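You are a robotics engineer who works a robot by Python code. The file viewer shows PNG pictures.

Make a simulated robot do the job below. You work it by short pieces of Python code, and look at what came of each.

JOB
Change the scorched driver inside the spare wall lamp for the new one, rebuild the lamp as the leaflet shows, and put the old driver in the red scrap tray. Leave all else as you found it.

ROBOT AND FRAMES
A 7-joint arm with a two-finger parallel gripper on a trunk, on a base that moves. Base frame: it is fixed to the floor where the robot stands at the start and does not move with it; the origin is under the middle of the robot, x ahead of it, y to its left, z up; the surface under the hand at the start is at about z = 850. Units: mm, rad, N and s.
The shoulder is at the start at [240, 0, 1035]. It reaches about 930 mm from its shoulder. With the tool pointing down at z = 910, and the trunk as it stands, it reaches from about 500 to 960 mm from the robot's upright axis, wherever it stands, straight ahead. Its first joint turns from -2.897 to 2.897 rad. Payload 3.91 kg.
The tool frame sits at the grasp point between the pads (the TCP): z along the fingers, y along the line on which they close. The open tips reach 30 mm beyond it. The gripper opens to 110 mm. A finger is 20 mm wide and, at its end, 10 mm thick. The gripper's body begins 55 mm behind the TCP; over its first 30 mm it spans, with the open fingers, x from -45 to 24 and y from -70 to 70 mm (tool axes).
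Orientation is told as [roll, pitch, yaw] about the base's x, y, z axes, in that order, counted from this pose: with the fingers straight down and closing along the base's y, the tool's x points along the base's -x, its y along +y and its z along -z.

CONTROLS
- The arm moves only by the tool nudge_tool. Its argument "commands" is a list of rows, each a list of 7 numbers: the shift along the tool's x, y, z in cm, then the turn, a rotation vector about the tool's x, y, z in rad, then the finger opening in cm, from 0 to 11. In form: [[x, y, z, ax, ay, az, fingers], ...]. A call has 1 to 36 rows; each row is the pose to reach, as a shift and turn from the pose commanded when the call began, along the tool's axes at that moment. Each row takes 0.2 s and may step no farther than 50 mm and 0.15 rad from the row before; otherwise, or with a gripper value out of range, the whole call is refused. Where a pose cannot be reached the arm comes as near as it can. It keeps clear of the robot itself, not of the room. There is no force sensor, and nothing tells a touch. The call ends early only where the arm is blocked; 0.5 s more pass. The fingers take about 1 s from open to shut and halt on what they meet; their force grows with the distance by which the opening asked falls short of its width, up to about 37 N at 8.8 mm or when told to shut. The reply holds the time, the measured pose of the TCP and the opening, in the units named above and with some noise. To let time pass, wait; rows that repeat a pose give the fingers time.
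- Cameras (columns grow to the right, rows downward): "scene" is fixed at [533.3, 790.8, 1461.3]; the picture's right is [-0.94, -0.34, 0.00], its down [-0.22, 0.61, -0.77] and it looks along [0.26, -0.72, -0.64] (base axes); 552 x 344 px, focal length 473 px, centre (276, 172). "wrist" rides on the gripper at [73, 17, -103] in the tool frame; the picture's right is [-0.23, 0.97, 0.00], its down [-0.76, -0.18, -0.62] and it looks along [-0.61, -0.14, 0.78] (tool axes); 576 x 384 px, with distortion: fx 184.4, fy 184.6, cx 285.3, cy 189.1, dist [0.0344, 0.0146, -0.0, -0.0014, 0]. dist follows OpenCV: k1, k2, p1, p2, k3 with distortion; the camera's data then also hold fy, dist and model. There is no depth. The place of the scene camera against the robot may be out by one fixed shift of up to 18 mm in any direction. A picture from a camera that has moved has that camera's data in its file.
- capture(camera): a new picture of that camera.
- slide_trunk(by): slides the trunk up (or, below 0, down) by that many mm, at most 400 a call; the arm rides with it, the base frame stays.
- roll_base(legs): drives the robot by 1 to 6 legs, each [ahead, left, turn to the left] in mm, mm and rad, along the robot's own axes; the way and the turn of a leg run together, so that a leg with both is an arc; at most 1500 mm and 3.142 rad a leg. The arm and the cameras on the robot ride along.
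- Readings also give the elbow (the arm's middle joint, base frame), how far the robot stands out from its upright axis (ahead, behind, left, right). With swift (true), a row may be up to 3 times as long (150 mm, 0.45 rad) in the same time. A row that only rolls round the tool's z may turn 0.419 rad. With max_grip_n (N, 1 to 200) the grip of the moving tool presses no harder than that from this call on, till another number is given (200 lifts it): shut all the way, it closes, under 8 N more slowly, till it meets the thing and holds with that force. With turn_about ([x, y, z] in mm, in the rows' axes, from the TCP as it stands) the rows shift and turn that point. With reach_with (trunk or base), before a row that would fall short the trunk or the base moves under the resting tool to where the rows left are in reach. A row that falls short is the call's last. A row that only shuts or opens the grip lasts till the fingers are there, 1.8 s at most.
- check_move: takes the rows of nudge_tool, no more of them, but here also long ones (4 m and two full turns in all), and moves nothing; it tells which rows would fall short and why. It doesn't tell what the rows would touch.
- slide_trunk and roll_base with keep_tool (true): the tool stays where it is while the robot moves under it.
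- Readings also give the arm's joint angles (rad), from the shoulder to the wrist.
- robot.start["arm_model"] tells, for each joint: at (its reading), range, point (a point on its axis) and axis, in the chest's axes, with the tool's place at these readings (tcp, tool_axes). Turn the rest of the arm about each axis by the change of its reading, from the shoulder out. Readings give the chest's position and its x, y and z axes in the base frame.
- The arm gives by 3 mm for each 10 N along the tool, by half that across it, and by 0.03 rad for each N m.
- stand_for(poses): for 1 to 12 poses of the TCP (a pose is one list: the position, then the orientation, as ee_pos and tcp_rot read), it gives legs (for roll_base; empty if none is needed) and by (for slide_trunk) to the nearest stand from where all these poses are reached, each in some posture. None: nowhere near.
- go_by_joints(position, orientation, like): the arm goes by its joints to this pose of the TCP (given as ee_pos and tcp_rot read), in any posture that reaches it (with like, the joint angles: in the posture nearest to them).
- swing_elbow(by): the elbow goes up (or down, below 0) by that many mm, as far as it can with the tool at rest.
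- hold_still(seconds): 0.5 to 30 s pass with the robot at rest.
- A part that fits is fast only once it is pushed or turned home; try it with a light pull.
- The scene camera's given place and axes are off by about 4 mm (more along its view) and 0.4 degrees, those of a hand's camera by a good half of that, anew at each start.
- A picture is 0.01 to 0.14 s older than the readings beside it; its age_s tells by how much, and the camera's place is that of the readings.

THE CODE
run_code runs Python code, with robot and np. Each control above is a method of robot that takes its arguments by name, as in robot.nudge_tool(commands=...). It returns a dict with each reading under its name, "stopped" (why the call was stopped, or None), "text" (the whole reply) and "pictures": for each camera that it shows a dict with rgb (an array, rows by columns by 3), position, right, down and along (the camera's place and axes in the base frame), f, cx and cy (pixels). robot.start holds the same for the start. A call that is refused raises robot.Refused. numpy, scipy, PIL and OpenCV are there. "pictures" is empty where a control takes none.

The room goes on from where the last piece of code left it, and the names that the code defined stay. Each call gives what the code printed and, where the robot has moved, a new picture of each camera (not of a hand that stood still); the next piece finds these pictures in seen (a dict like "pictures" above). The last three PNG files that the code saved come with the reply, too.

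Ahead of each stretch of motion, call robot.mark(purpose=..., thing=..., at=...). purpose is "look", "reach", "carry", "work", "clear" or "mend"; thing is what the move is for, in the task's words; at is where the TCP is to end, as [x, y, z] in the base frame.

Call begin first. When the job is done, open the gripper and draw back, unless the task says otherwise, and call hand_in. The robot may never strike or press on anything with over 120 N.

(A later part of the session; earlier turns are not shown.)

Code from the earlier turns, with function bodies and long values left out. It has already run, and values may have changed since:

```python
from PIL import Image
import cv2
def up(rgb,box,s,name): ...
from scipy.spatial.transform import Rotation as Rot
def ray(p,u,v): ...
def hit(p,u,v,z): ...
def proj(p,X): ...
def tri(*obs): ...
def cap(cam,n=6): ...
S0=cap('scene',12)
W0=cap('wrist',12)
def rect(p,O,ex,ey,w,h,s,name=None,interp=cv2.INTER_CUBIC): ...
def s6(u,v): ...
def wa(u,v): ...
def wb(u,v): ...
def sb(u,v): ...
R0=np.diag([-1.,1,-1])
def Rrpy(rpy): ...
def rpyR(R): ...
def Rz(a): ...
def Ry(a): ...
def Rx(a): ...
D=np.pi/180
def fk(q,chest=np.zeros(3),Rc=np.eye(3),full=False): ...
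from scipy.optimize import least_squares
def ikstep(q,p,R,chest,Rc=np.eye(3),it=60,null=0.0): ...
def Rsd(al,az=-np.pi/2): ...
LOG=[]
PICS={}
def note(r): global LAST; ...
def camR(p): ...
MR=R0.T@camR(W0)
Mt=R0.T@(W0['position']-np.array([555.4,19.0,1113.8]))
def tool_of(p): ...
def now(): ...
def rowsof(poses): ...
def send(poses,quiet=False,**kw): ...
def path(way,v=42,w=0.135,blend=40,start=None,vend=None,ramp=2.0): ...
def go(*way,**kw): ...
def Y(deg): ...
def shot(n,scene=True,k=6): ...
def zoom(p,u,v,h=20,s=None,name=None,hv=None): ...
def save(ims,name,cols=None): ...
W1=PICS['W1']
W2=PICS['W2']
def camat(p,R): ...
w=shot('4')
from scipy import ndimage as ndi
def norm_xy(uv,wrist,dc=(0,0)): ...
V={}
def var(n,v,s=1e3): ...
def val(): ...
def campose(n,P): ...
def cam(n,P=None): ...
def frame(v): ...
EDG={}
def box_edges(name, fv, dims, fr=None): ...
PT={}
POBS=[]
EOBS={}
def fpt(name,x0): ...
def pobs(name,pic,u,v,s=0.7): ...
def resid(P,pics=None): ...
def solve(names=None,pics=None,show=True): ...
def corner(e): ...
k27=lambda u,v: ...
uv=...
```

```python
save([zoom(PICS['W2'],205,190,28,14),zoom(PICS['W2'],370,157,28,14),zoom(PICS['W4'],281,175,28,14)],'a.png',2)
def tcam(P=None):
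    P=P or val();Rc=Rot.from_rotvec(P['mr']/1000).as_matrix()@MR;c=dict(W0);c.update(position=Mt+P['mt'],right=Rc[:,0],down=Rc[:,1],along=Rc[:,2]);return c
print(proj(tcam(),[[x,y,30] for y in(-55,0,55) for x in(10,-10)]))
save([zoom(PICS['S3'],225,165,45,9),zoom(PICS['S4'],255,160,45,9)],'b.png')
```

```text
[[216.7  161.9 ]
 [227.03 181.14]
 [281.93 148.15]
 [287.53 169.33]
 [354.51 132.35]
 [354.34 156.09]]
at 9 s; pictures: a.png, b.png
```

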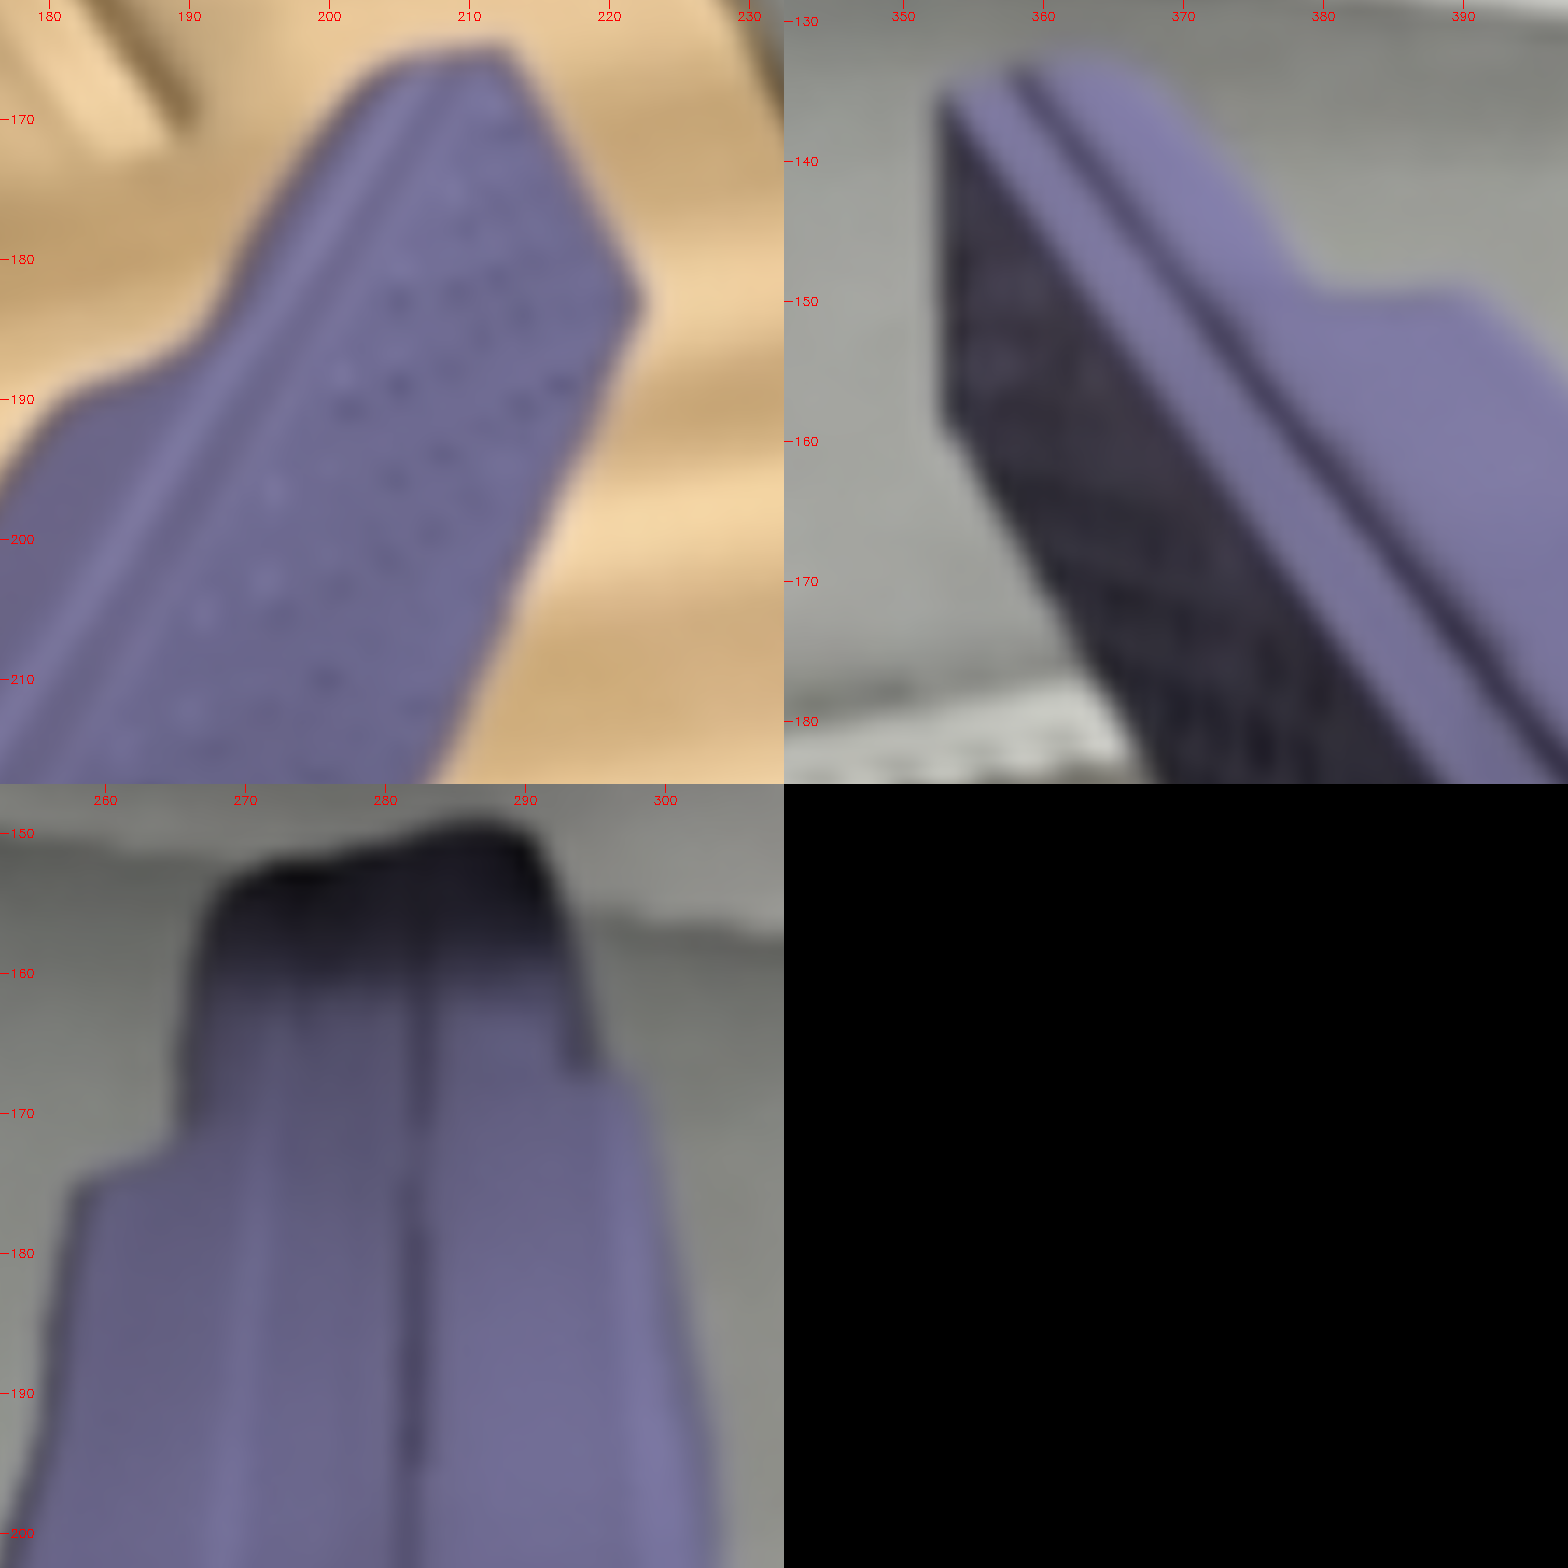

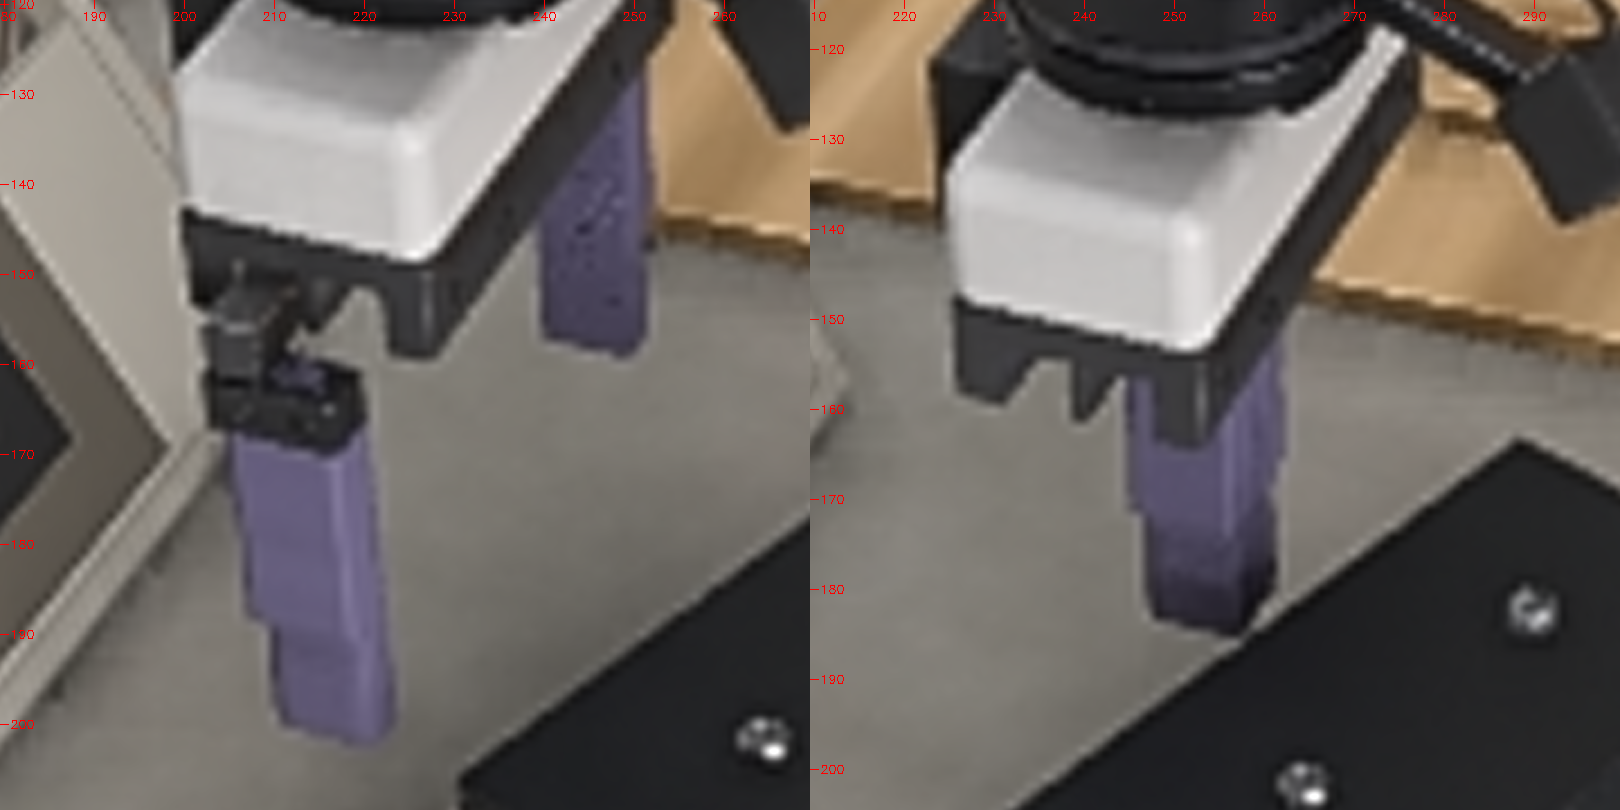

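```python
_cp=campose
def campose(n,P):
    if n.startswith('WT'): return Mt+P['mt'],Rot.from_rotvec(P['mr']/1000).as_matrix()@MR
    return _cp(n,P)
PICS['WT2']=PICS['W2'];PICS['WT1']=PICS['W1']
var('fing',[54.9,10,30],np.array([0.5,0.3,0.4]))
for sy,nm in((-1,'L'),(1,'R')):
    EDG['f'+nm+'a']=lambda P,sy=sy:(np.array([P['fing'][1],sy*P['fing'][0],P['fing'][2]]),np.array([P['fing'][1],sy*P['fing'][0],-25]))
    EDG['f'+nm+'b']=lambda P,sy=sy:(np.array([-P['fing'][1],sy*P['fing'][0],P['fing'][2]]),np.array([-P['fing'][1],sy*P['fing'][0],-5]))
    EDG['f'+nm+'t']=lambda P,sy=sy:(np.array([P['fing'][1],sy*P['fing'][0],P['fing'][2]]),np.array([-P['fing'][1],sy*P['fing'][0],P['fing'][2]]))
    PT['f'+nm+'a']=corner('f'+nm+'a');PT['f'+nm+'b']=corner('f'+nm+'b')
pobs('fLa','WT2',213.0,164.2,.5);pobs('fLb','WT2',222.9,183.3,.5);pobs('fRa','WT2',352.5,135.2,.5);pobs('fRb','WT2',352.6,159.3,.5)
solve(show=['mt','mr','fing'])
def gmask(g=110):
    m=np.zeros((384,576),np.uint8)
    cv2.fillPoly(m,[np.array([(0,384),(35,370),(90,297),(130,242),(428,198),(475,255),(576,360),(576,384)],np.int32)],1)
    c=tcam()
    for sy in(-1,1):
        pts=[[x,sy*(g/2+t),z] for x in(-12,12) for z,t in[(32,-2),(32,12),(8,17),(-45,22),(-45,-2)]]
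        cv2.fillConvexPoly(m,cv2.convexHull(proj(c,pts).astype(np.int32)),1)
    return cv2.dilate(m,np.ones((5,5),np.uint8))
def measure(name,pic,rng=2.5,t0=0.06,t1=0.94,thr=6,g=None,s=0.35,pol=0,mask=True,store=True,step=4):
    c=cam(pic);a,b=EDG[name](val());H,Wd=c['rgb'].shape[:2]
    ts=np.linspace(t0,t1,400);X=a+np.outer(ts,b-a)
    zc=(X-c['position'])@c['along'];rr=np.linalg.norm(X-c['position'],axis=1)
    X=X[zc>0.42*rr]
    if len(X)<5: return None
    uv=proj(c,X);tg=proj(c,X+(b-a)*1e-3)-uv;tg/=np.linalg.norm(tg,axis=1)[:,None]
    cl=np.r_[0,np.cumsum(np.linalg.norm(np.diff(uv,axis=0),axis=1))];idx=np.unique(np.searchsorted(cl,np.arange(0,cl[-1],step)))
    m=gmask(c.get('g',110) if g is None else g) if(pic[0]=='W' and mask and not pic.startswith('WT')) else np.zeros((H,Wd))
    out=[];offs=[];img=c['rgb'].astype(np.float32)
    for i in idx:
        u,t=uv[i],tg[i];n=np.array([-t[1],t[0]])
        if not(5<u[0]<Wd-6 and 5<u[1]<H-6) or m[int(u[1]),int(u[0])]: continue
        d=np.arange(-rng-.5,rng+.51,0.125);G=u+d[:,None,None]*n+np.array([-1.5,-.5,.5,1.5])[None,:,None]*t
        pr=cv2.remap(img,G[...,0].astype(np.float32),G[...,1].astype(np.float32),cv2.INTER_CUBIC).mean(1)
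        gr=ndi.gaussian_filter1d(pr,3,axis=0,order=1,mode='nearest')*8
        mag=np.linalg.norm(gr,axis=1)/1.73
        if pol: mag=mag*(np.sign(gr.sum(1))==pol)
        k=np.argmax(mag[4:-4])+4
        if mag[k]<thr or k in(4,len(mag)-5): continue
        dd=d[k]+0.125*0.5*(mag[k-1]-mag[k+1])/(mag[k-1]-2*mag[k]+mag[k+1]-1e-9)
        out.append(u+dd*n);offs.append(dd)
    if len(out)<2: 
        EOBS.pop((name,pic),None);return None
    out=np.array(out);offs=np.array(offs)
    if store: EOBS[(name,pic)]=(norm_xy(out,pic[0]=='W'),s*max(1,np.sqrt(len(out)/4)))
    return len(out),round(float(np.median(offs)),2),round(float(np.std(offs)),2)
PICS['W4']['g']=0
for e in['fLb','fLt','fRa','fRb','fRt']: print(e,measure(e,'WT2'),measure(e,'WT1'))
for pic,es in dict(W0='cov1 cov2 pl1 pl2 bd1 bd2 bd3',W1='cov0 cov1 cov2 pl0 pl1 bd0 bd2 bd3',W2='cov0 cov1 pl0 pl1',W3='cov0 cov1 cov3 pl0 pl1 pl3',W4='cov0 cov1 cov3 pl0 pl3',S0='cov0 cov3 bd0 bd3').items():
    print(pic,[(e,measure(e,pic)) for e in es.split()])
solve()
```

```text
mt [0.3  2.02 2.44] +- [0.75 0.47 1.16]
mr [ 0.5  -1.28 -4.05] +- [2.41 3.14 2.44]
fing [55.14  9.97 29.92] +- [0.43 0.2  0.4 ]
rms 0.45413285321392094
fLb (7, 0.97, 0.1) (7, 1.0, 0.07)
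fLt (5, 0.19, 0.07) (5, -0.33, 0.4)
fRa (12, -0.38, 0.65) (12, -0.63, 0.65)
fRb (7, -0.67, 0.1) (7, -0.7, 0.1)
fRt (6, -0.05, 0.15) (6, -0.08, 0.1)
W0 [('cov1', (11, 0.33, 0.06)), ('cov2', (19, -0.37, 0.43)), ('pl1', (12, 0.45, 1.16)), ('pl2', (30, 2.16, 0.15)), ('bd1', (19, 0.45, 0.09)), ('bd2', (38, -0.55, 0.95)), ('bd3', (11, 1.31, 0.13))]
W1 [('cov0', (23, 0.42, 0.08)), ('cov1', (22, 0.3, 0.07)), ('cov2', (30, -0.25, 0.12)), ('pl0', (28, 0.36, 0.1)), ('pl1', (11, 0.22, 1.25)), ('bd0', (25, 0.9, 1.14)), ('bd2', (60, 0.21, 0.45)), ('bd3', (34, 1.19, 0.15))]
W2 [('cov0', (33, 0.72, 0.22)), ('cov1', (30, 0.55, 0.11)), ('pl0', (38, 0.4, 0.12)), ('pl1', (34, 2.15, 0.72))]
W3 [('cov0', (61, 1.03, 0.35)), ('cov1', (23, 0.43, 0.05)), ('cov3', (8, -0.04, 0.03)), ('pl0', (49, 0.2, 0.19)), ('pl1', (35, 0.63, 0.18)), ('pl3', (22, -0.3, 0.14))]
W4 [('cov0', (50, 0.5, 0.09)), ('cov1', (45, 0.5, 0.22)), ('cov3', (29, 0.22, 0.12)), ('pl0', (39, 0.1, 0.17)), ('pl3', (33, 0.2, 0.13))]
S0 [('cov0', (16, 0.25, 0.08)), ('cov3', (9, 0.07, 0.07)), ('bd0', (23, 0.89, 0.15)), ('bd3', (25, 0.18, 0.12))]
mt [-0.1   2.81  2.78] +- [0.6  0.3  1.07]
mr [ 5.27 -4.45 -2.28] +- [1.11 1.75 1.84]
st [-0.37 16.83 -9.75] +- [2.74 2.97 3.83]
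sr [-4.06  1.2   3.16] +- [2.33 3.26 2.9 ]
lamp [724.1  267.41  68.98] +- [0.83 0.61 0.12]
cov [ 72.28  36.42 927.13] +- [0.43 0.16 1.42]
pl [121.93  80.87 862.86] +- [0.66 0.35 1.62]
brd [ 809.47 -169.22   91.49] +- [1.55 1.53 0.13]
bd [230.81 179.2  857.36] +- [1.25 0.97 2.14]
dW0 [-0.12  0.48 -0.09  0.28 -1.11 -0.88] +- [0.76 0.76 0.66 1.15 1.41 1.19]
dW1 [-0.16  0.44  0.67  0.45  0.07  0.53] +- [0.6  0.73 0.61 1.14 1.34 1.12]
dW2 [-0.64 -0.25 -0.13 -2.83  0.5   0.19] +- [0.53 0.57 0.66 1.31 1.37 1.28]
dW3 [ 0.46 -1.31  0.32 -0.27 -1.17  0.96] +- [0.59 0.61 0.57 1.16 1.34 1.21]
dW4 [ 0.45  0.52 -0.7  -0.07  0.41 -0.18] +- [0.54 0.57 0.57 1.22 1.33 1.22]
p_sA [712.15 238.58 931.54] +- [0.81 0.58 1.47]
p_sB [734.85 297.36 930.69] +- [0.88 0.78 1.52]
fing [55.26  9.78 29.92] +- [0.43 0.12 0.4 ]
rms 0.54309339666964
at 9 s; pictures: none, as the robot has not moved
```

```python
for k in[('pl2','W0'),('pl1','W0'),('pl1','W1'),('pl1','W2'),('bd2','W0'),('bd0','W1'),('fRa','WT1'),('fRa','WT2'),('bd3','W0'),('bd3','W1')]: EOBS.pop(k,None)
solve()
save([zoom(PICS['W1'],228,214,26,14,hv=14),zoom(PICS['W2'],112,238,46,8,hv=24),zoom(PICS['W4'],55,282,46,8,hv=24),zoom(PICS['S0'],262,70,26,14)],'a.png',2)
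```

```text
mt [-0.08  2.28  2.3 ] +- [0.65 0.32 1.08]
mr [ 1.85 -1.82 -3.57] +- [1.33 2.15 1.81]
st [  0.06   9.   -11.68] +- [3.27 3.14 4.07]
sr [-0.47  1.04  4.65] +- [2.8  3.52 3.1 ]
lamp [723.42 267.62  69.01] +- [0.85 0.61 0.12]
cov [ 71.88  36.32 928.49] +- [0.44 0.17 1.44]
pl [119.98  79.5  866.17] +- [0.69 0.41 1.68]
brd [ 808.68 -167.07   91.47] +- [1.59 1.82 0.14]
bd [229.29 179.32 855.54] +- [1.56 1.15 2.36]
dW0 [ 0.1  -0.07  0.56  0.1  -0.31  0.07] +- [0.78 0.77 0.76 1.32 1.43 1.29]
dW1 [ 0.02  0.38  0.21  0.67  0.22 -0.86] +- [0.63 0.74 0.69 1.29 1.39 1.19]
dW2 [-0.55 -0.11 -0.63  0.03  0.02  0.25] +- [0.53 0.57 0.66 1.41 1.4  1.29]
dW3 [ 0.09 -1.06  0.4  -1.21 -0.04  0.6 ] +- [0.6  0.61 0.57 1.18 1.35 1.22]
dW4 [ 0.34  0.79 -0.46  0.02 -0.39 -0.03] +- [0.55 0.57 0.57 1.23 1.37 1.22]
p_sA [711.65 238.78 932.73] +- [0.83 0.59 1.47]
p_sB [734.07 297.16 932.32] +- [0.9  0.79 1.54]
fing [55.32  9.61 29.93] +- [0.43 0.16 0.4 ]
rms 0.28133972823240155
at 9 s; pictures: a.png
```

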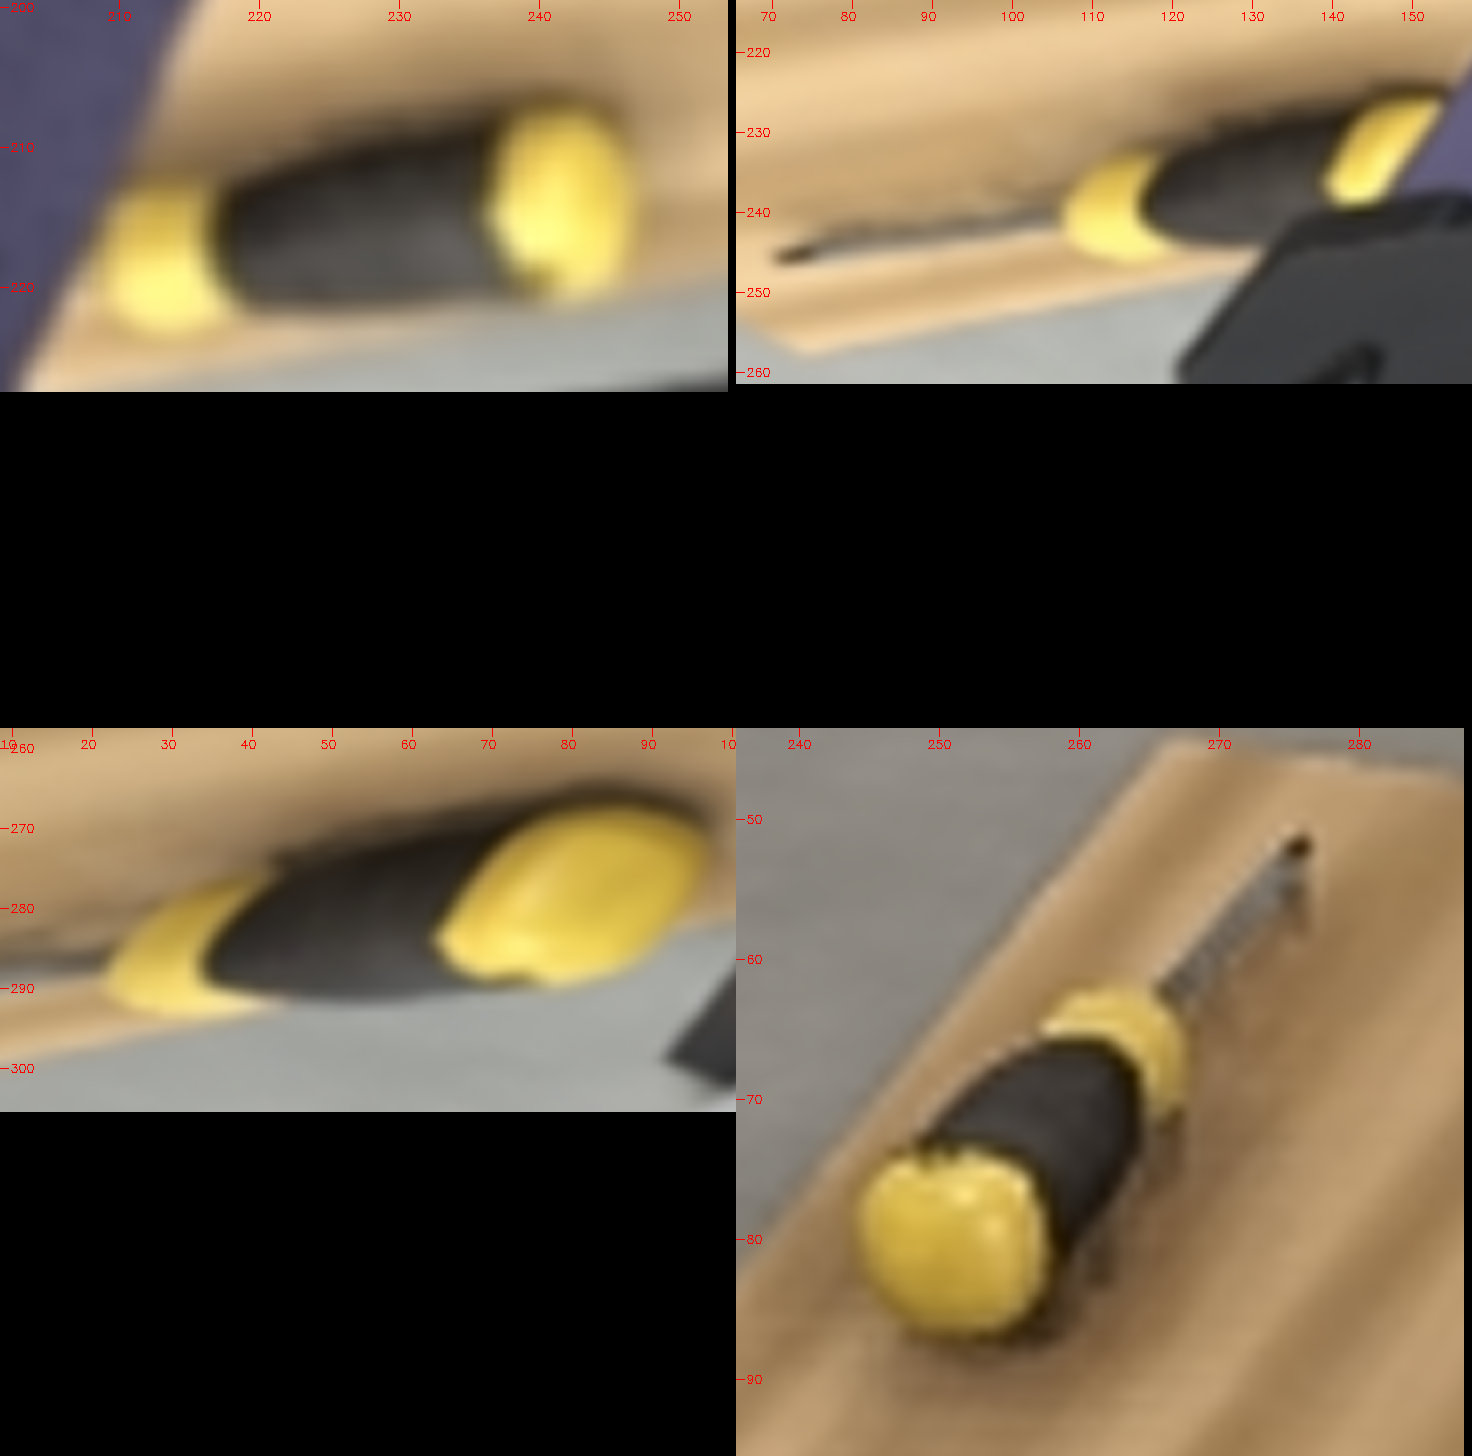

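```python
def T(*o): return tri(*[(cam(n),u,v) for n,u,v in o])
print('tip',T(('W2',71,246),('S0',276.3,51.3)))
print('butt cap',T(('W1',241.5,214),('W4',80,278),('S0',251,80)))
print('collar',T(('W1',213.5,218),('W4',34,285.5),('W2',114,239.5),('S0',262,67.5)))
print('rack',T(('W1',*k27(361,471)),sb(885,148)[0:0]+('S0',)+sb(885,148)[1:]),T(('W1',*k27(406,461)),('S0',)+sb(868,182)[1:]))
print('tray',hit(cam('S0'),202.5,90,875),hit(cam('S0'),170,85,875),hit(cam('S0'),203,98,850))
print('leaf',hit(cam('W3'),*k27(606,565),852),hit(cam('S0'),214,158,850))
Rg=Rsd(30*D)
print(rpyR(Rg))
def chk(poses): 
    return robot.check_move(commands=rowsof(poses))['text']
print(chk([([790,200,1020],Y(0),70),([880,0,1020],Y(-20),70),([955,-130,960],Rsd(40*D),70),([955,-175,880],Rg,70)]))
print(chk([([790,200,1020],Y(0),70),([880,0,1020],Y(0),70),([930,-130,1000],Rsd(70*D,-100*D),70),([955,-175,880],Rg,70)]))
print(Rot.from_matrix(Rg@R0.T).as_rotvec(), Rsd(90*D))
up(PICS['S3']['rgb'],(170,10,390,190),6,'a.png')
```

```text
tip (array([ 941.49, -331.29,  870.05]), array([1.32, 1.32]))
butt cap (array([ 943.4 , -154.59,  873.19]), array([0.57, 1.42, 1.15]))
collar (array([ 943.66, -234.82,  870.67]), array([0.24, 1.9 , 2.58, 4.32]))
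rack (array([ 773.44, -332.01,  874.24]), array([0.09, 0.09])) (array([ 772.51, -292.76,  873.91]), array([0.25, 0.25]))
tray [1032.41  -65.9   875.  ] [1116.75  -60.14  875.  ] [1035.86  -69.97  850.  ]
leaf [909.45 129.9  852.  ] [909.21 132.24 850.  ]
[0.   1.05 1.57]
every row is in reach
every row is in reach
[-0.82  0.82  1.41] [[ 0. -1.  0.]
 [-1. -0. -0.]
 [ 0.  0. -1.]]
at 9 s; pictures: scene, wrist, a.png
```

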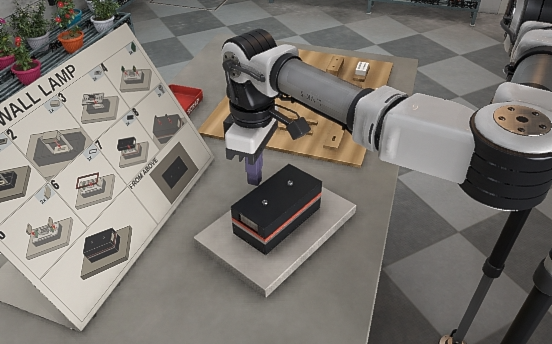

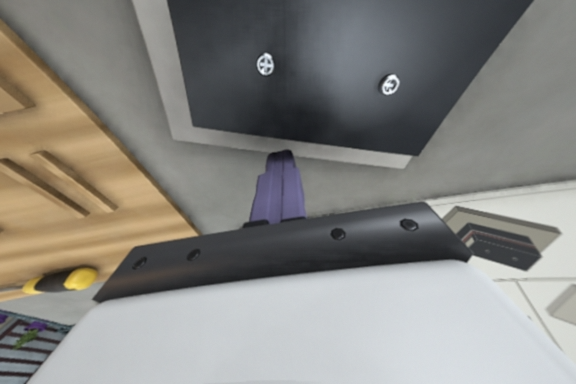

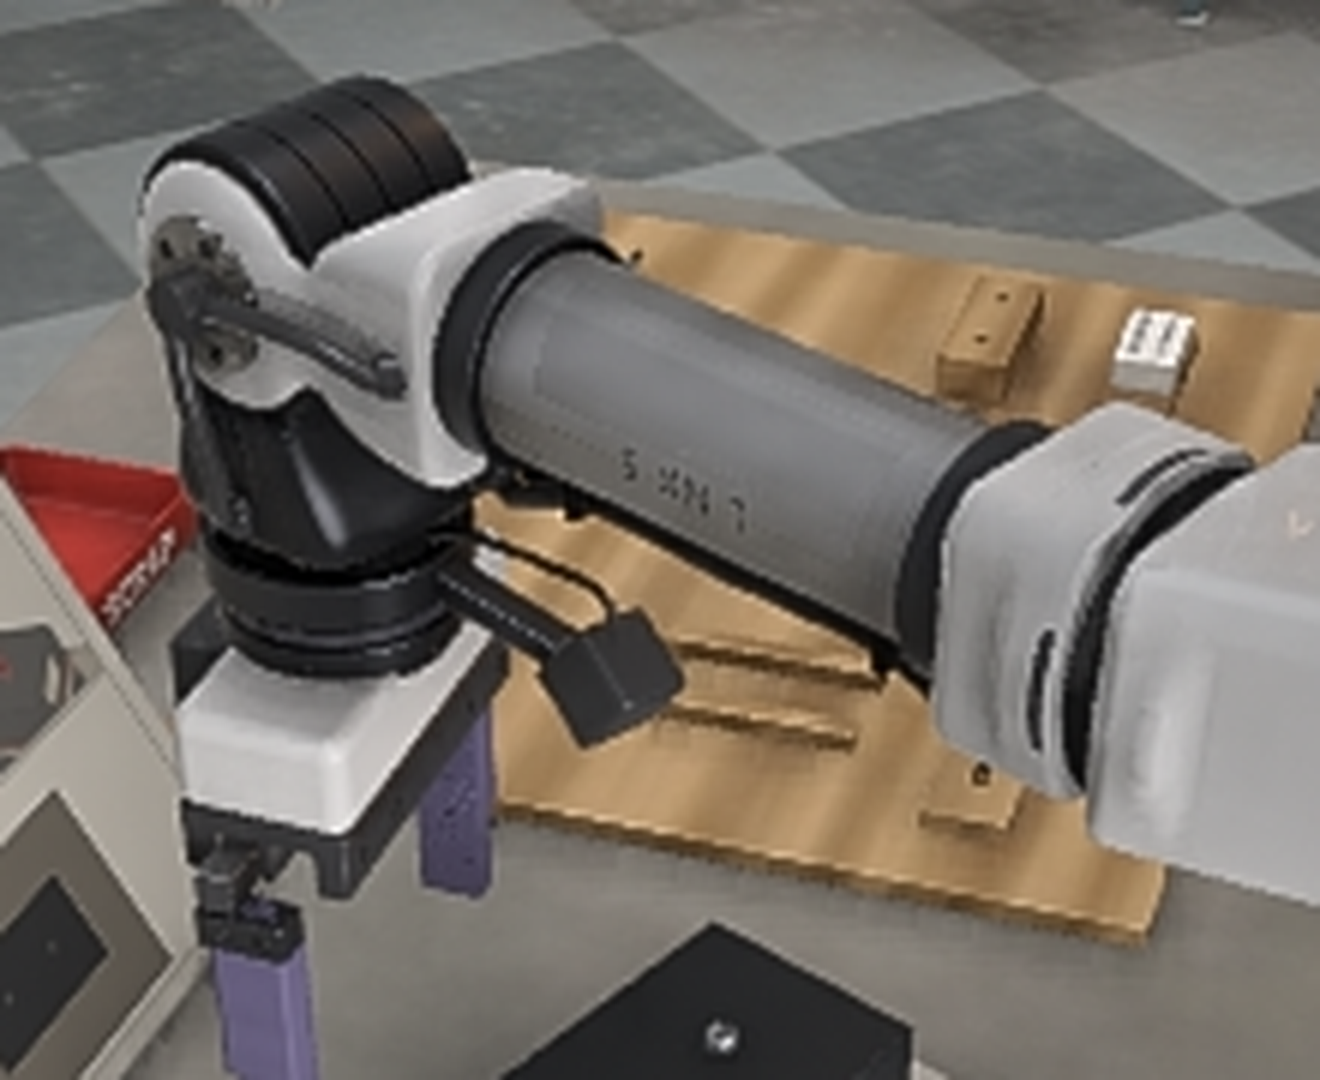

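```python
def reg(n,sig=(1,1,1,1.5,1.5,1.5)):
    cam('W'+n);PICS['W'+n]['g']=LAST['grip_width'];PICS['W'+n]['ee']=np.array(LAST['ee_pos']);var('dW'+n,np.zeros(6),np.array(sig))
_shot=shot
def shot(n,**k):
    w=_shot(n,**k);reg(n);return cam('W'+n)
robot.mark(purpose='reach',thing='screwdriver',at=[943,-168,880])
go(([782,225,1010],Y(3),20),([850,0,1020],Y(50),70),([910,-170,985],Rsd(65*D),70),blend=[45,80])
print(LAST['elbow'])
w=shot('5')
up(w['rgb'],(0,0,576,260),2.7,'a.png')
```

```text
t 12.8 ee [909.8, -169.8, 986.3] rot [-0.001, 0.439, 1.566] grip 69.4 q [-0.679, 1.567, 1.524, 1.667, 1.321, 1.253, 0.621] stopped None
 tcp [ 910.16 -170.34  986.61] err [ 0.16 -0.34  1.61] rot err mrad [-3.86 -0.71 -3.28]
["joints allow a turn about the tool's z of: [2.269, -4.014]"]
[682.9, 198.5, 1154.3]
at 13 s; pictures: scene, wrist, a.png
```

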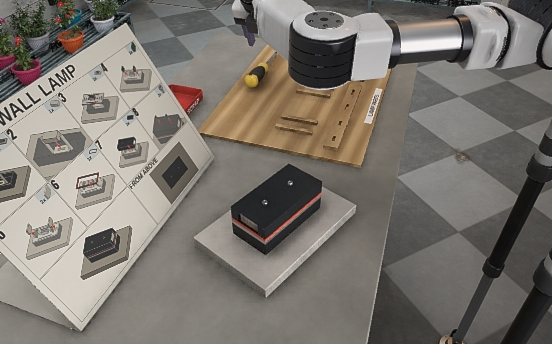

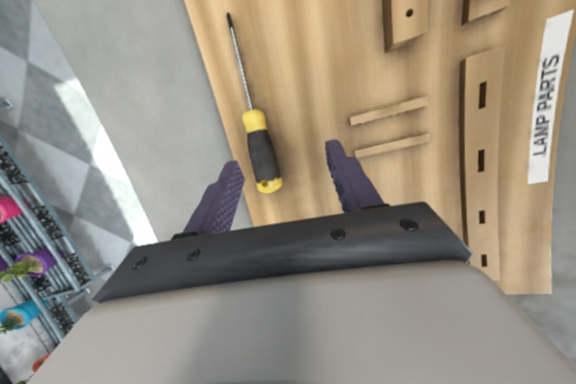

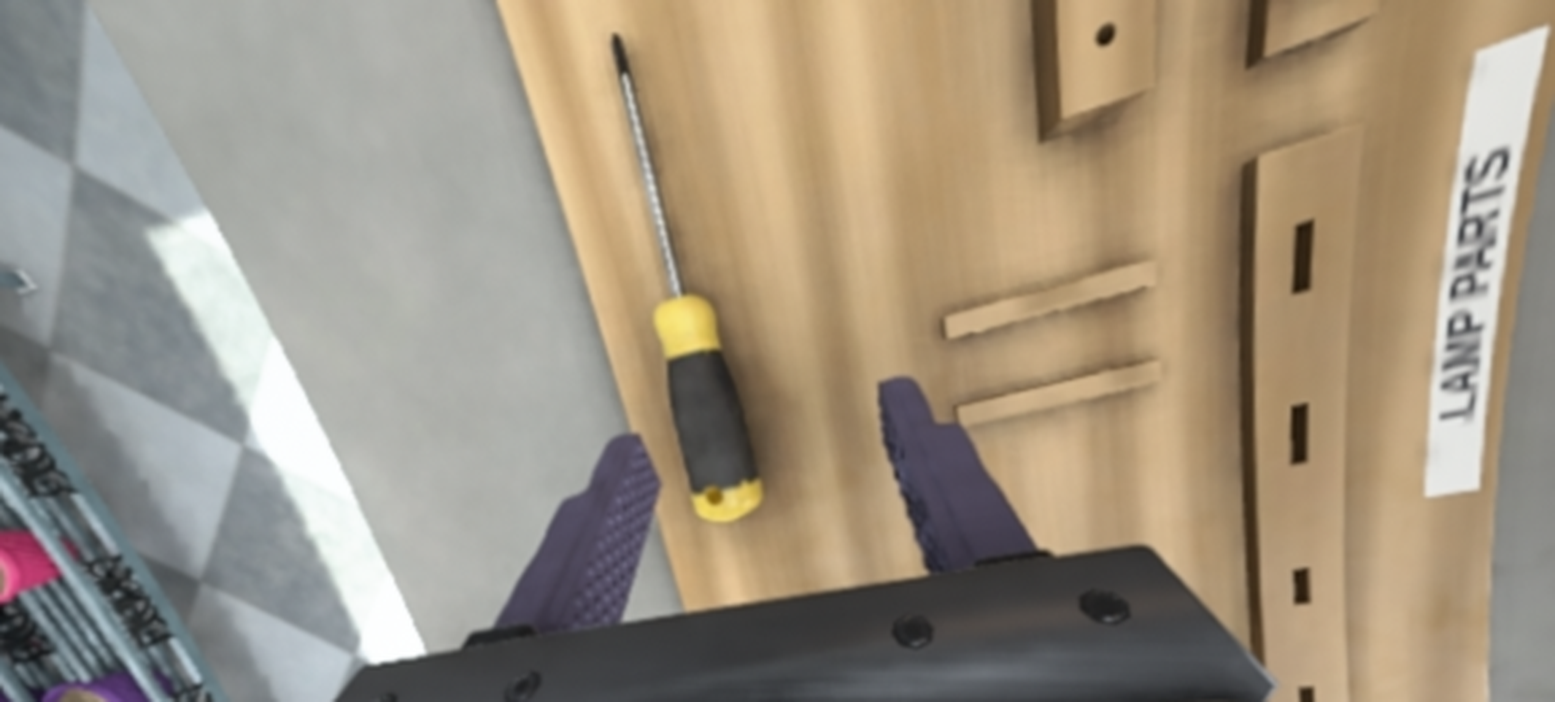

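```python
def top(n,x,y,z,h=60,s=None,name=None,hy=None,grid=10,ang=0):
    # top view centred at x,y; picture up = direction ang (0 => +x), right = to its right
    hy=hy or h; s=s or 800/(2*max(h,hy))
    eu=np.array([np.cos(ang*D),np.sin(ang*D),0]);er=np.array([np.sin(ang*D),-np.cos(ang*D),0])
    im=rect(cam(n),np.array([x,y,z])+eu*h-er*hy,er,-eu,2*hy,2*h,s).copy()
    for k in range(-int(hy//grid),int(hy//grid)+1):
        X=int((hy+k*grid)*s);cv2.line(im,(X,0),(X,8),(255,0,0),1);cv2.putText(im,str(int(round(y-k*grid)) if ang==0 else k*grid),(X-12,20),0,0.4,(255,0,0),1)
    for k in range(-int(h//grid),int(h//grid)+1):
        X=int((h-k*grid)*s);cv2.line(im,(0,X),(8,X),(255,0,0),1);cv2.putText(im,str(int(round(x+k*grid)) if ang==0 else k*grid),(10,X+4),0,0.4,(255,0,0),1)
    if name: Image.fromarray(im).save(name)
    return im
for i,(nm,x0) in enumerate([('sl1',[689,0,864]),('sl2',[689,-60,864]),('sl3',[690,-126,864]),('sl4',[691,-195,864]),('hA',[773,-332,874]),('hB',[772,-292,874]),('lb0',[640,-250,856]),('lb1',[640,-90,856])]): fpt(nm,x0)
for nm,pic,uv in [('sl1','W1',k27(738,266.5)),('sl2','W1',k27(650,291.5)),('sl3','W1',k27(553,318.5)),('sl4','W1',k27(461,343)),('sl1','W2',k27(340,210)),('sl2','W2',k27(214.5,242.5)),('sl3','W2',k27(67,276.5)),('sl4','W5',k27(1302,257)),('sl3','W5',k27(1299,433.5)),('sl2','W5',k27(1301,585.5)),('sl1','W0',wb(951,284)[1:]),('sl2','W0',wb(821,313)[1:]),('sl3','W0',wb(678,344)[1:]),
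   ('hA','W1',k27(361,471)),('hB','W1',k27(406,461)),('hB','W5',k27(1105,34)),('hA','S0',sb(885,148)[1:]),('hB','S0',sb(868,182)[1:]),('sl1','S0',sb(869,542)[1:]),('sl2','S0',sb(900,465)[1:]),('sl3','S0',sb(933,381)[1:]),('sl4','S0',sb(964,310)[1:])]: pobs(nm,pic,*uv,0.5)
pobs('bd2','W5',551.5,293.5,1.0)
print(measure('bd0','W5',rng=4),measure('bd2','W5',rng=4))
solve()
top('W5',943,-238,871,30,7,'a.png',110)
top('W5',760,-160,863,110,3.6,'b.png',200,20)
```

```text
(44, 1.17, 0.18) (38, 1.07, 0.32)
mt [-0.23  2.15  2.38] +- [0.62 0.28 1.04]
mr [ 1.33 -1.22 -3.93] +- [1.18 1.65 1.57]
st [ -1.22  10.1  -10.76] +- [2.43 2.64 3.52]
sr [-0.62  0.44  5.73] +- [2.3  3.09 1.99]
lamp [723.46 267.62  69.04] +- [0.77 0.6  0.11]
cov [ 71.89  36.34 928.48] +- [0.39 0.15 1.3 ]
pl [120.05  79.51 866.04] +- [0.61 0.35 1.49]
brd [ 809.08 -166.7    91.54] +- [0.76 1.19 0.11]
bd [228.99 179.53 856.39] +- [1.01 0.61 1.41]
dW0 [ 0.08 -0.22  0.68  0.17 -0.3  -0.17] +- [0.69 0.69 0.69 1.27 1.41 1.22]
dW1 [ 0.18  0.29  0.21  0.75  0.17 -0.7 ] +- [0.56 0.64 0.57 1.23 1.37 1.01]
dW2 [-0.4  -0.   -0.72  0.05 -0.23  0.81] +- [0.49 0.54 0.53 1.3  1.37 1.1 ]
dW3 [ 0.07 -0.99  0.48 -1.38 -0.    0.67] +- [0.54 0.58 0.54 1.15 1.34 1.22]
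dW4 [ 0.32  0.85 -0.38 -0.13 -0.34  0.04] +- [0.52 0.55 0.54 1.22 1.35 1.22]
p_sA [711.73 238.77 932.7 ] +- [0.76 0.58 1.36]
p_sB [734.13 297.19 932.24] +- [0.82 0.77 1.43]
fing [55.25  9.61 29.92] +- [0.41 0.16 0.39]
dW5 [-0.23  0.   -0.2  -0.25 -0.02 -0.66] +- [0.81 0.81 0.79 1.35 1.46 1.28]
p_sl1 [694.64  -0.66 864.47] +- [0.8  0.89 1.63]
p_sl2 [696.3  -61.08 864.49] +- [0.79 0.76 1.35]
p_sl3 [ 698.3  -131.    864.96] +- [0.84 0.84 1.35]
p_sl4 [ 700.24 -200.7   864.7 ] +- [1.   0.96 1.51]
p_hA [ 773.3  -330.31  875.53] +- [2.06 4.88 3.88]
p_hB [ 772.07 -289.27  876.12] +- [1.02 1.21 1.64]
p_lb0 [ 640. -250.  856.] +- [1000. 1000. 1000.]
p_lb1 [640. -90. 856.] +- [1000. 1000. 1000.]
rms 0.2733284414578907
at 13 s; pictures: a.png, b.png
```

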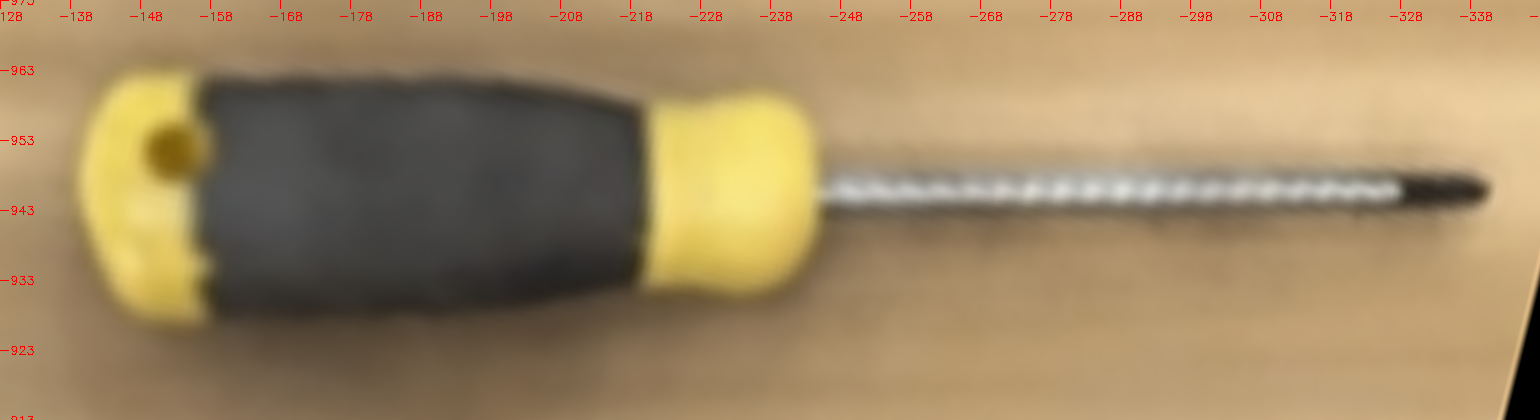

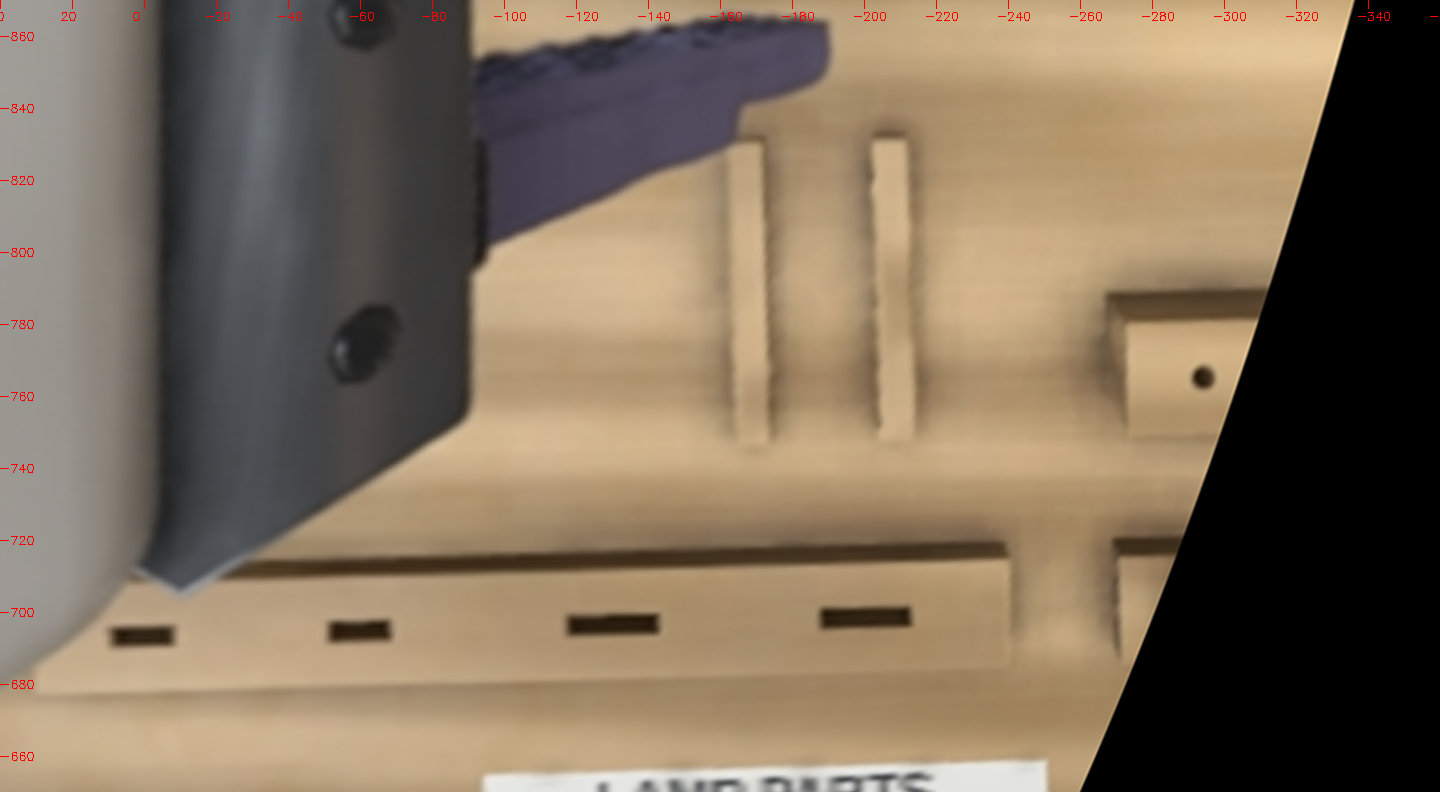

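```python
al=25*D
RG=Rsd(al,-89.8*D)
go(([945.3,-155,925],Rsd(31*D,-89.8*D),60))
print(LAST['elbow'])
w=shot('6')
up(w['rgb'],(0,0,576,260),2.7,'a.png')
top('W6',943,-238,873,30,7,'b.png',110)
```

```text
t 15.2 ee [945.4, -154.0, 927.5] rot [-0.003, 1.029, 1.573] grip 60.5 q [-0.791, 1.138, 1.412, 1.485, 1.134, 1.1, 1.11] stopped None
 tcp [ 946.05 -154.27  928.04] err [0.75 0.73 3.04] rot err mrad [-1.63  0.61 -1.04]
["joints allow a turn about the tool's z of: [1.92, -5.236]"]
[634.9, 206.5, 1011.2]
at 15 s; pictures: scene, wrist, a.png, b.png
```

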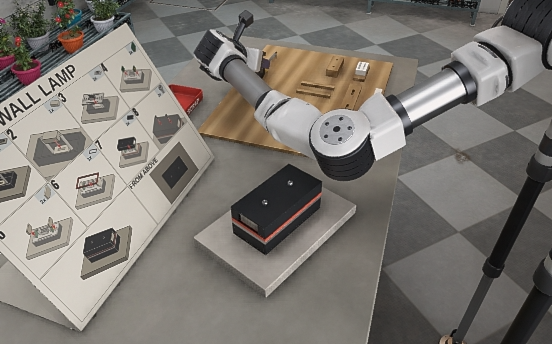

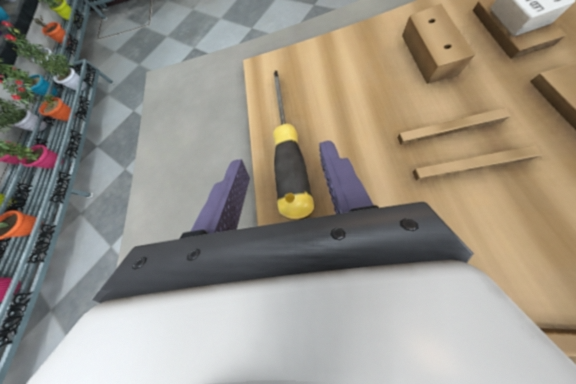

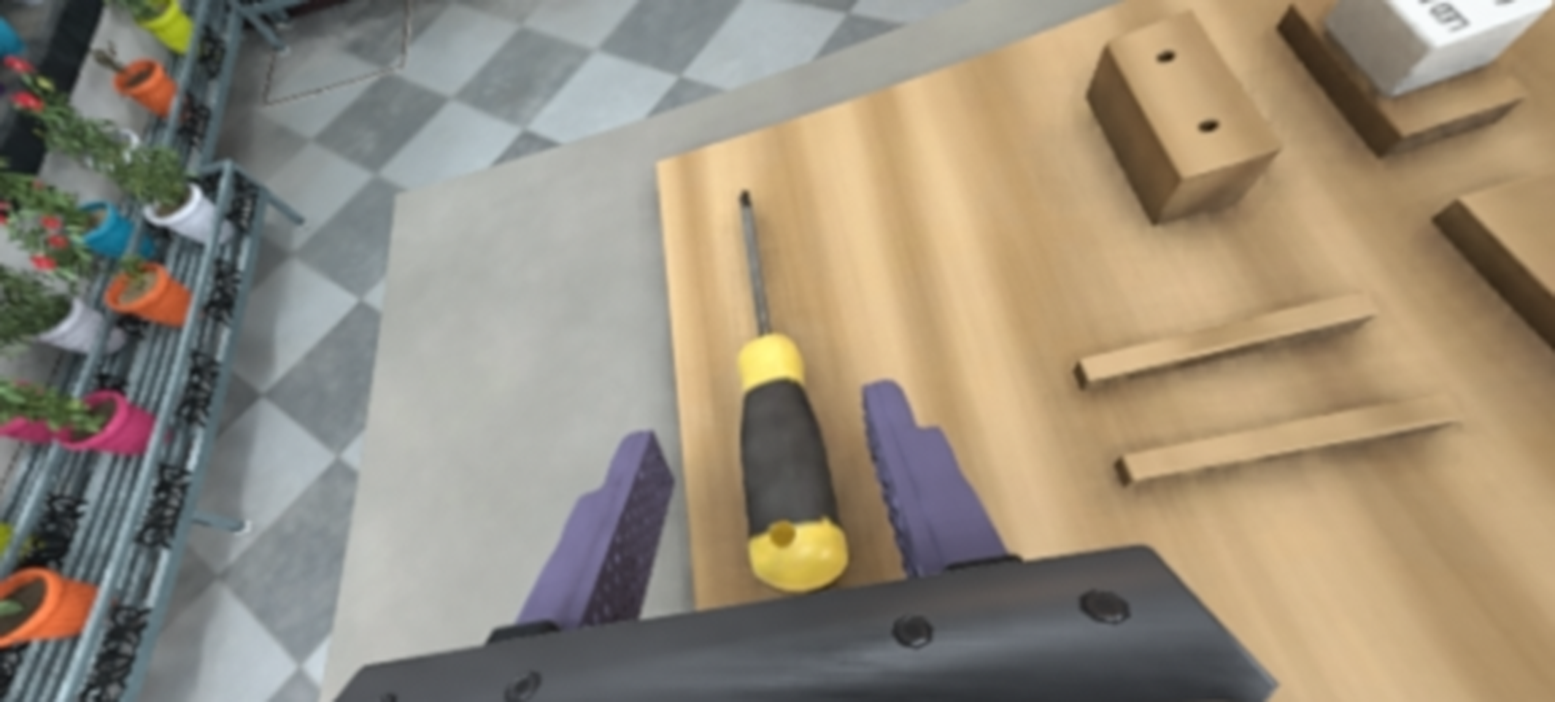

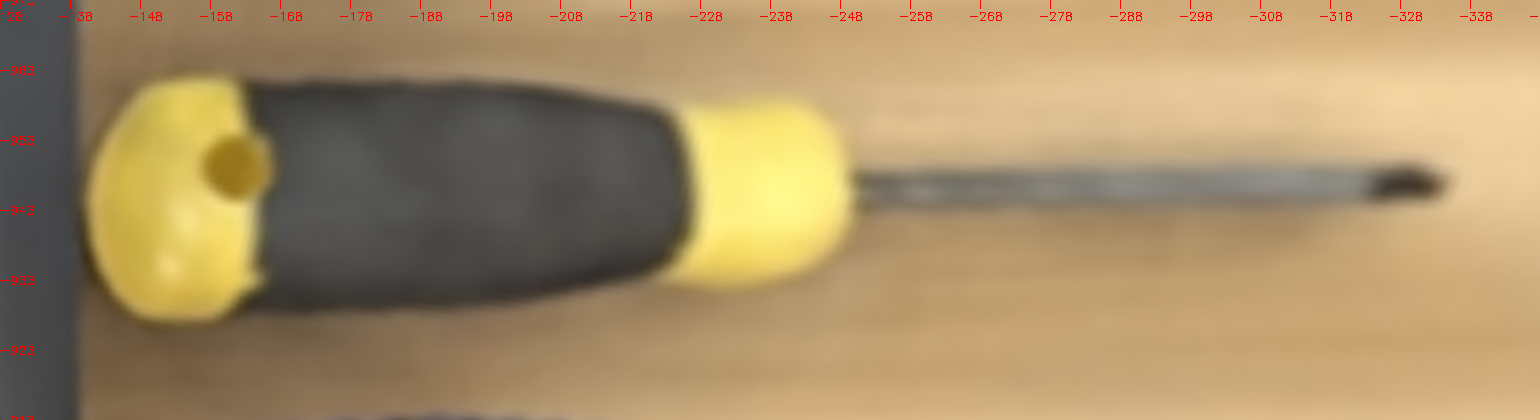

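```python
pobs('hA','W6',*k27(1165.5,56),.5);pobs('hB','W6',*k27(1208.5,125.5),.5);pobs('bd0','W6',*k27(657,162),.5)
print(measure('bd0','W6',rng=3),measure('bd3','W6',rng=3))
V.pop('p_lb0');V.pop('p_lb1')
solve(show=['mt','mr','dW5','dW6','bd','p_hA','p_hB','p_sA','p_sB','cov'])
save([zoom(PICS['W5'],229,20,14,20),zoom(PICS['W6'],276,75,14,20)],'a.png')
print('tip',T(('W5',*k27(615,33)),('W6',*k27(744.5,189)),('S0',276.3,51.3)))
print('black start',T(('W5',*k27(624,73)),('W6',*k27(745.8,207))))
print('butt',T(('W5',*k27(727,490)),('W6',*k27(798,552))))
r=note(robot.swing_elbow(by=100));print(r['elbow'],tool_of(LOG[-1][2])[0])
```

```text
(32, 0.42, 0.11) (41, 2.36, 0.11)
mt [-0.09  2.24  2.19] +- [0.59 0.25 0.97]
mr [ 1.76 -1.91 -3.83] +- [1.1  1.57 1.43]
cov [ 71.9   36.34 928.73] +- [0.39 0.15 1.25]
bd [229.53 179.44 857.13] +- [0.85 0.55 1.29]
p_sA [711.75 238.72 932.96] +- [0.74 0.58 1.31]
p_sB [734.17 297.15 932.47] +- [0.8  0.77 1.38]
dW5 [-0.31 -0.04  0.23 -0.54  0.02 -0.7 ] +- [0.64 0.74 0.69 1.33 1.44 1.25]
p_hA [ 773.08 -329.66  876.89] +- [0.99 1.43 1.43]
p_hB [ 772.09 -289.02  877.09] +- [0.93 1.05 1.38]
dW6 [-0.03  0.28 -0.97  0.58 -0.02 -0.11] +- [0.7  0.79 0.73 1.45 1.37 1.32]
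rms 0.2670170086523677
tip (array([ 947.63, -346.05,  863.24]), array([0.18, 0.4 , 0.5 ]))
black start (array([ 947.56, -332.06,  865.17]), array([0.23, 0.23]))
butt (array([ 944.7 , -154.59,  869.8 ]), array([0.04, 0.04]))
t 16.5 ee [945.6, -154.0, 927.3] rot [-0.001, 1.032, 1.572] grip 60.5 q [-0.785, 1.447, 1.761, 1.482, 0.656, 0.853, 1.353] stopped None
[658.7, 227.9, 1109.1] [ 946.24 -154.18  927.75]
at 17 s; pictures: scene, wrist, a.png
```

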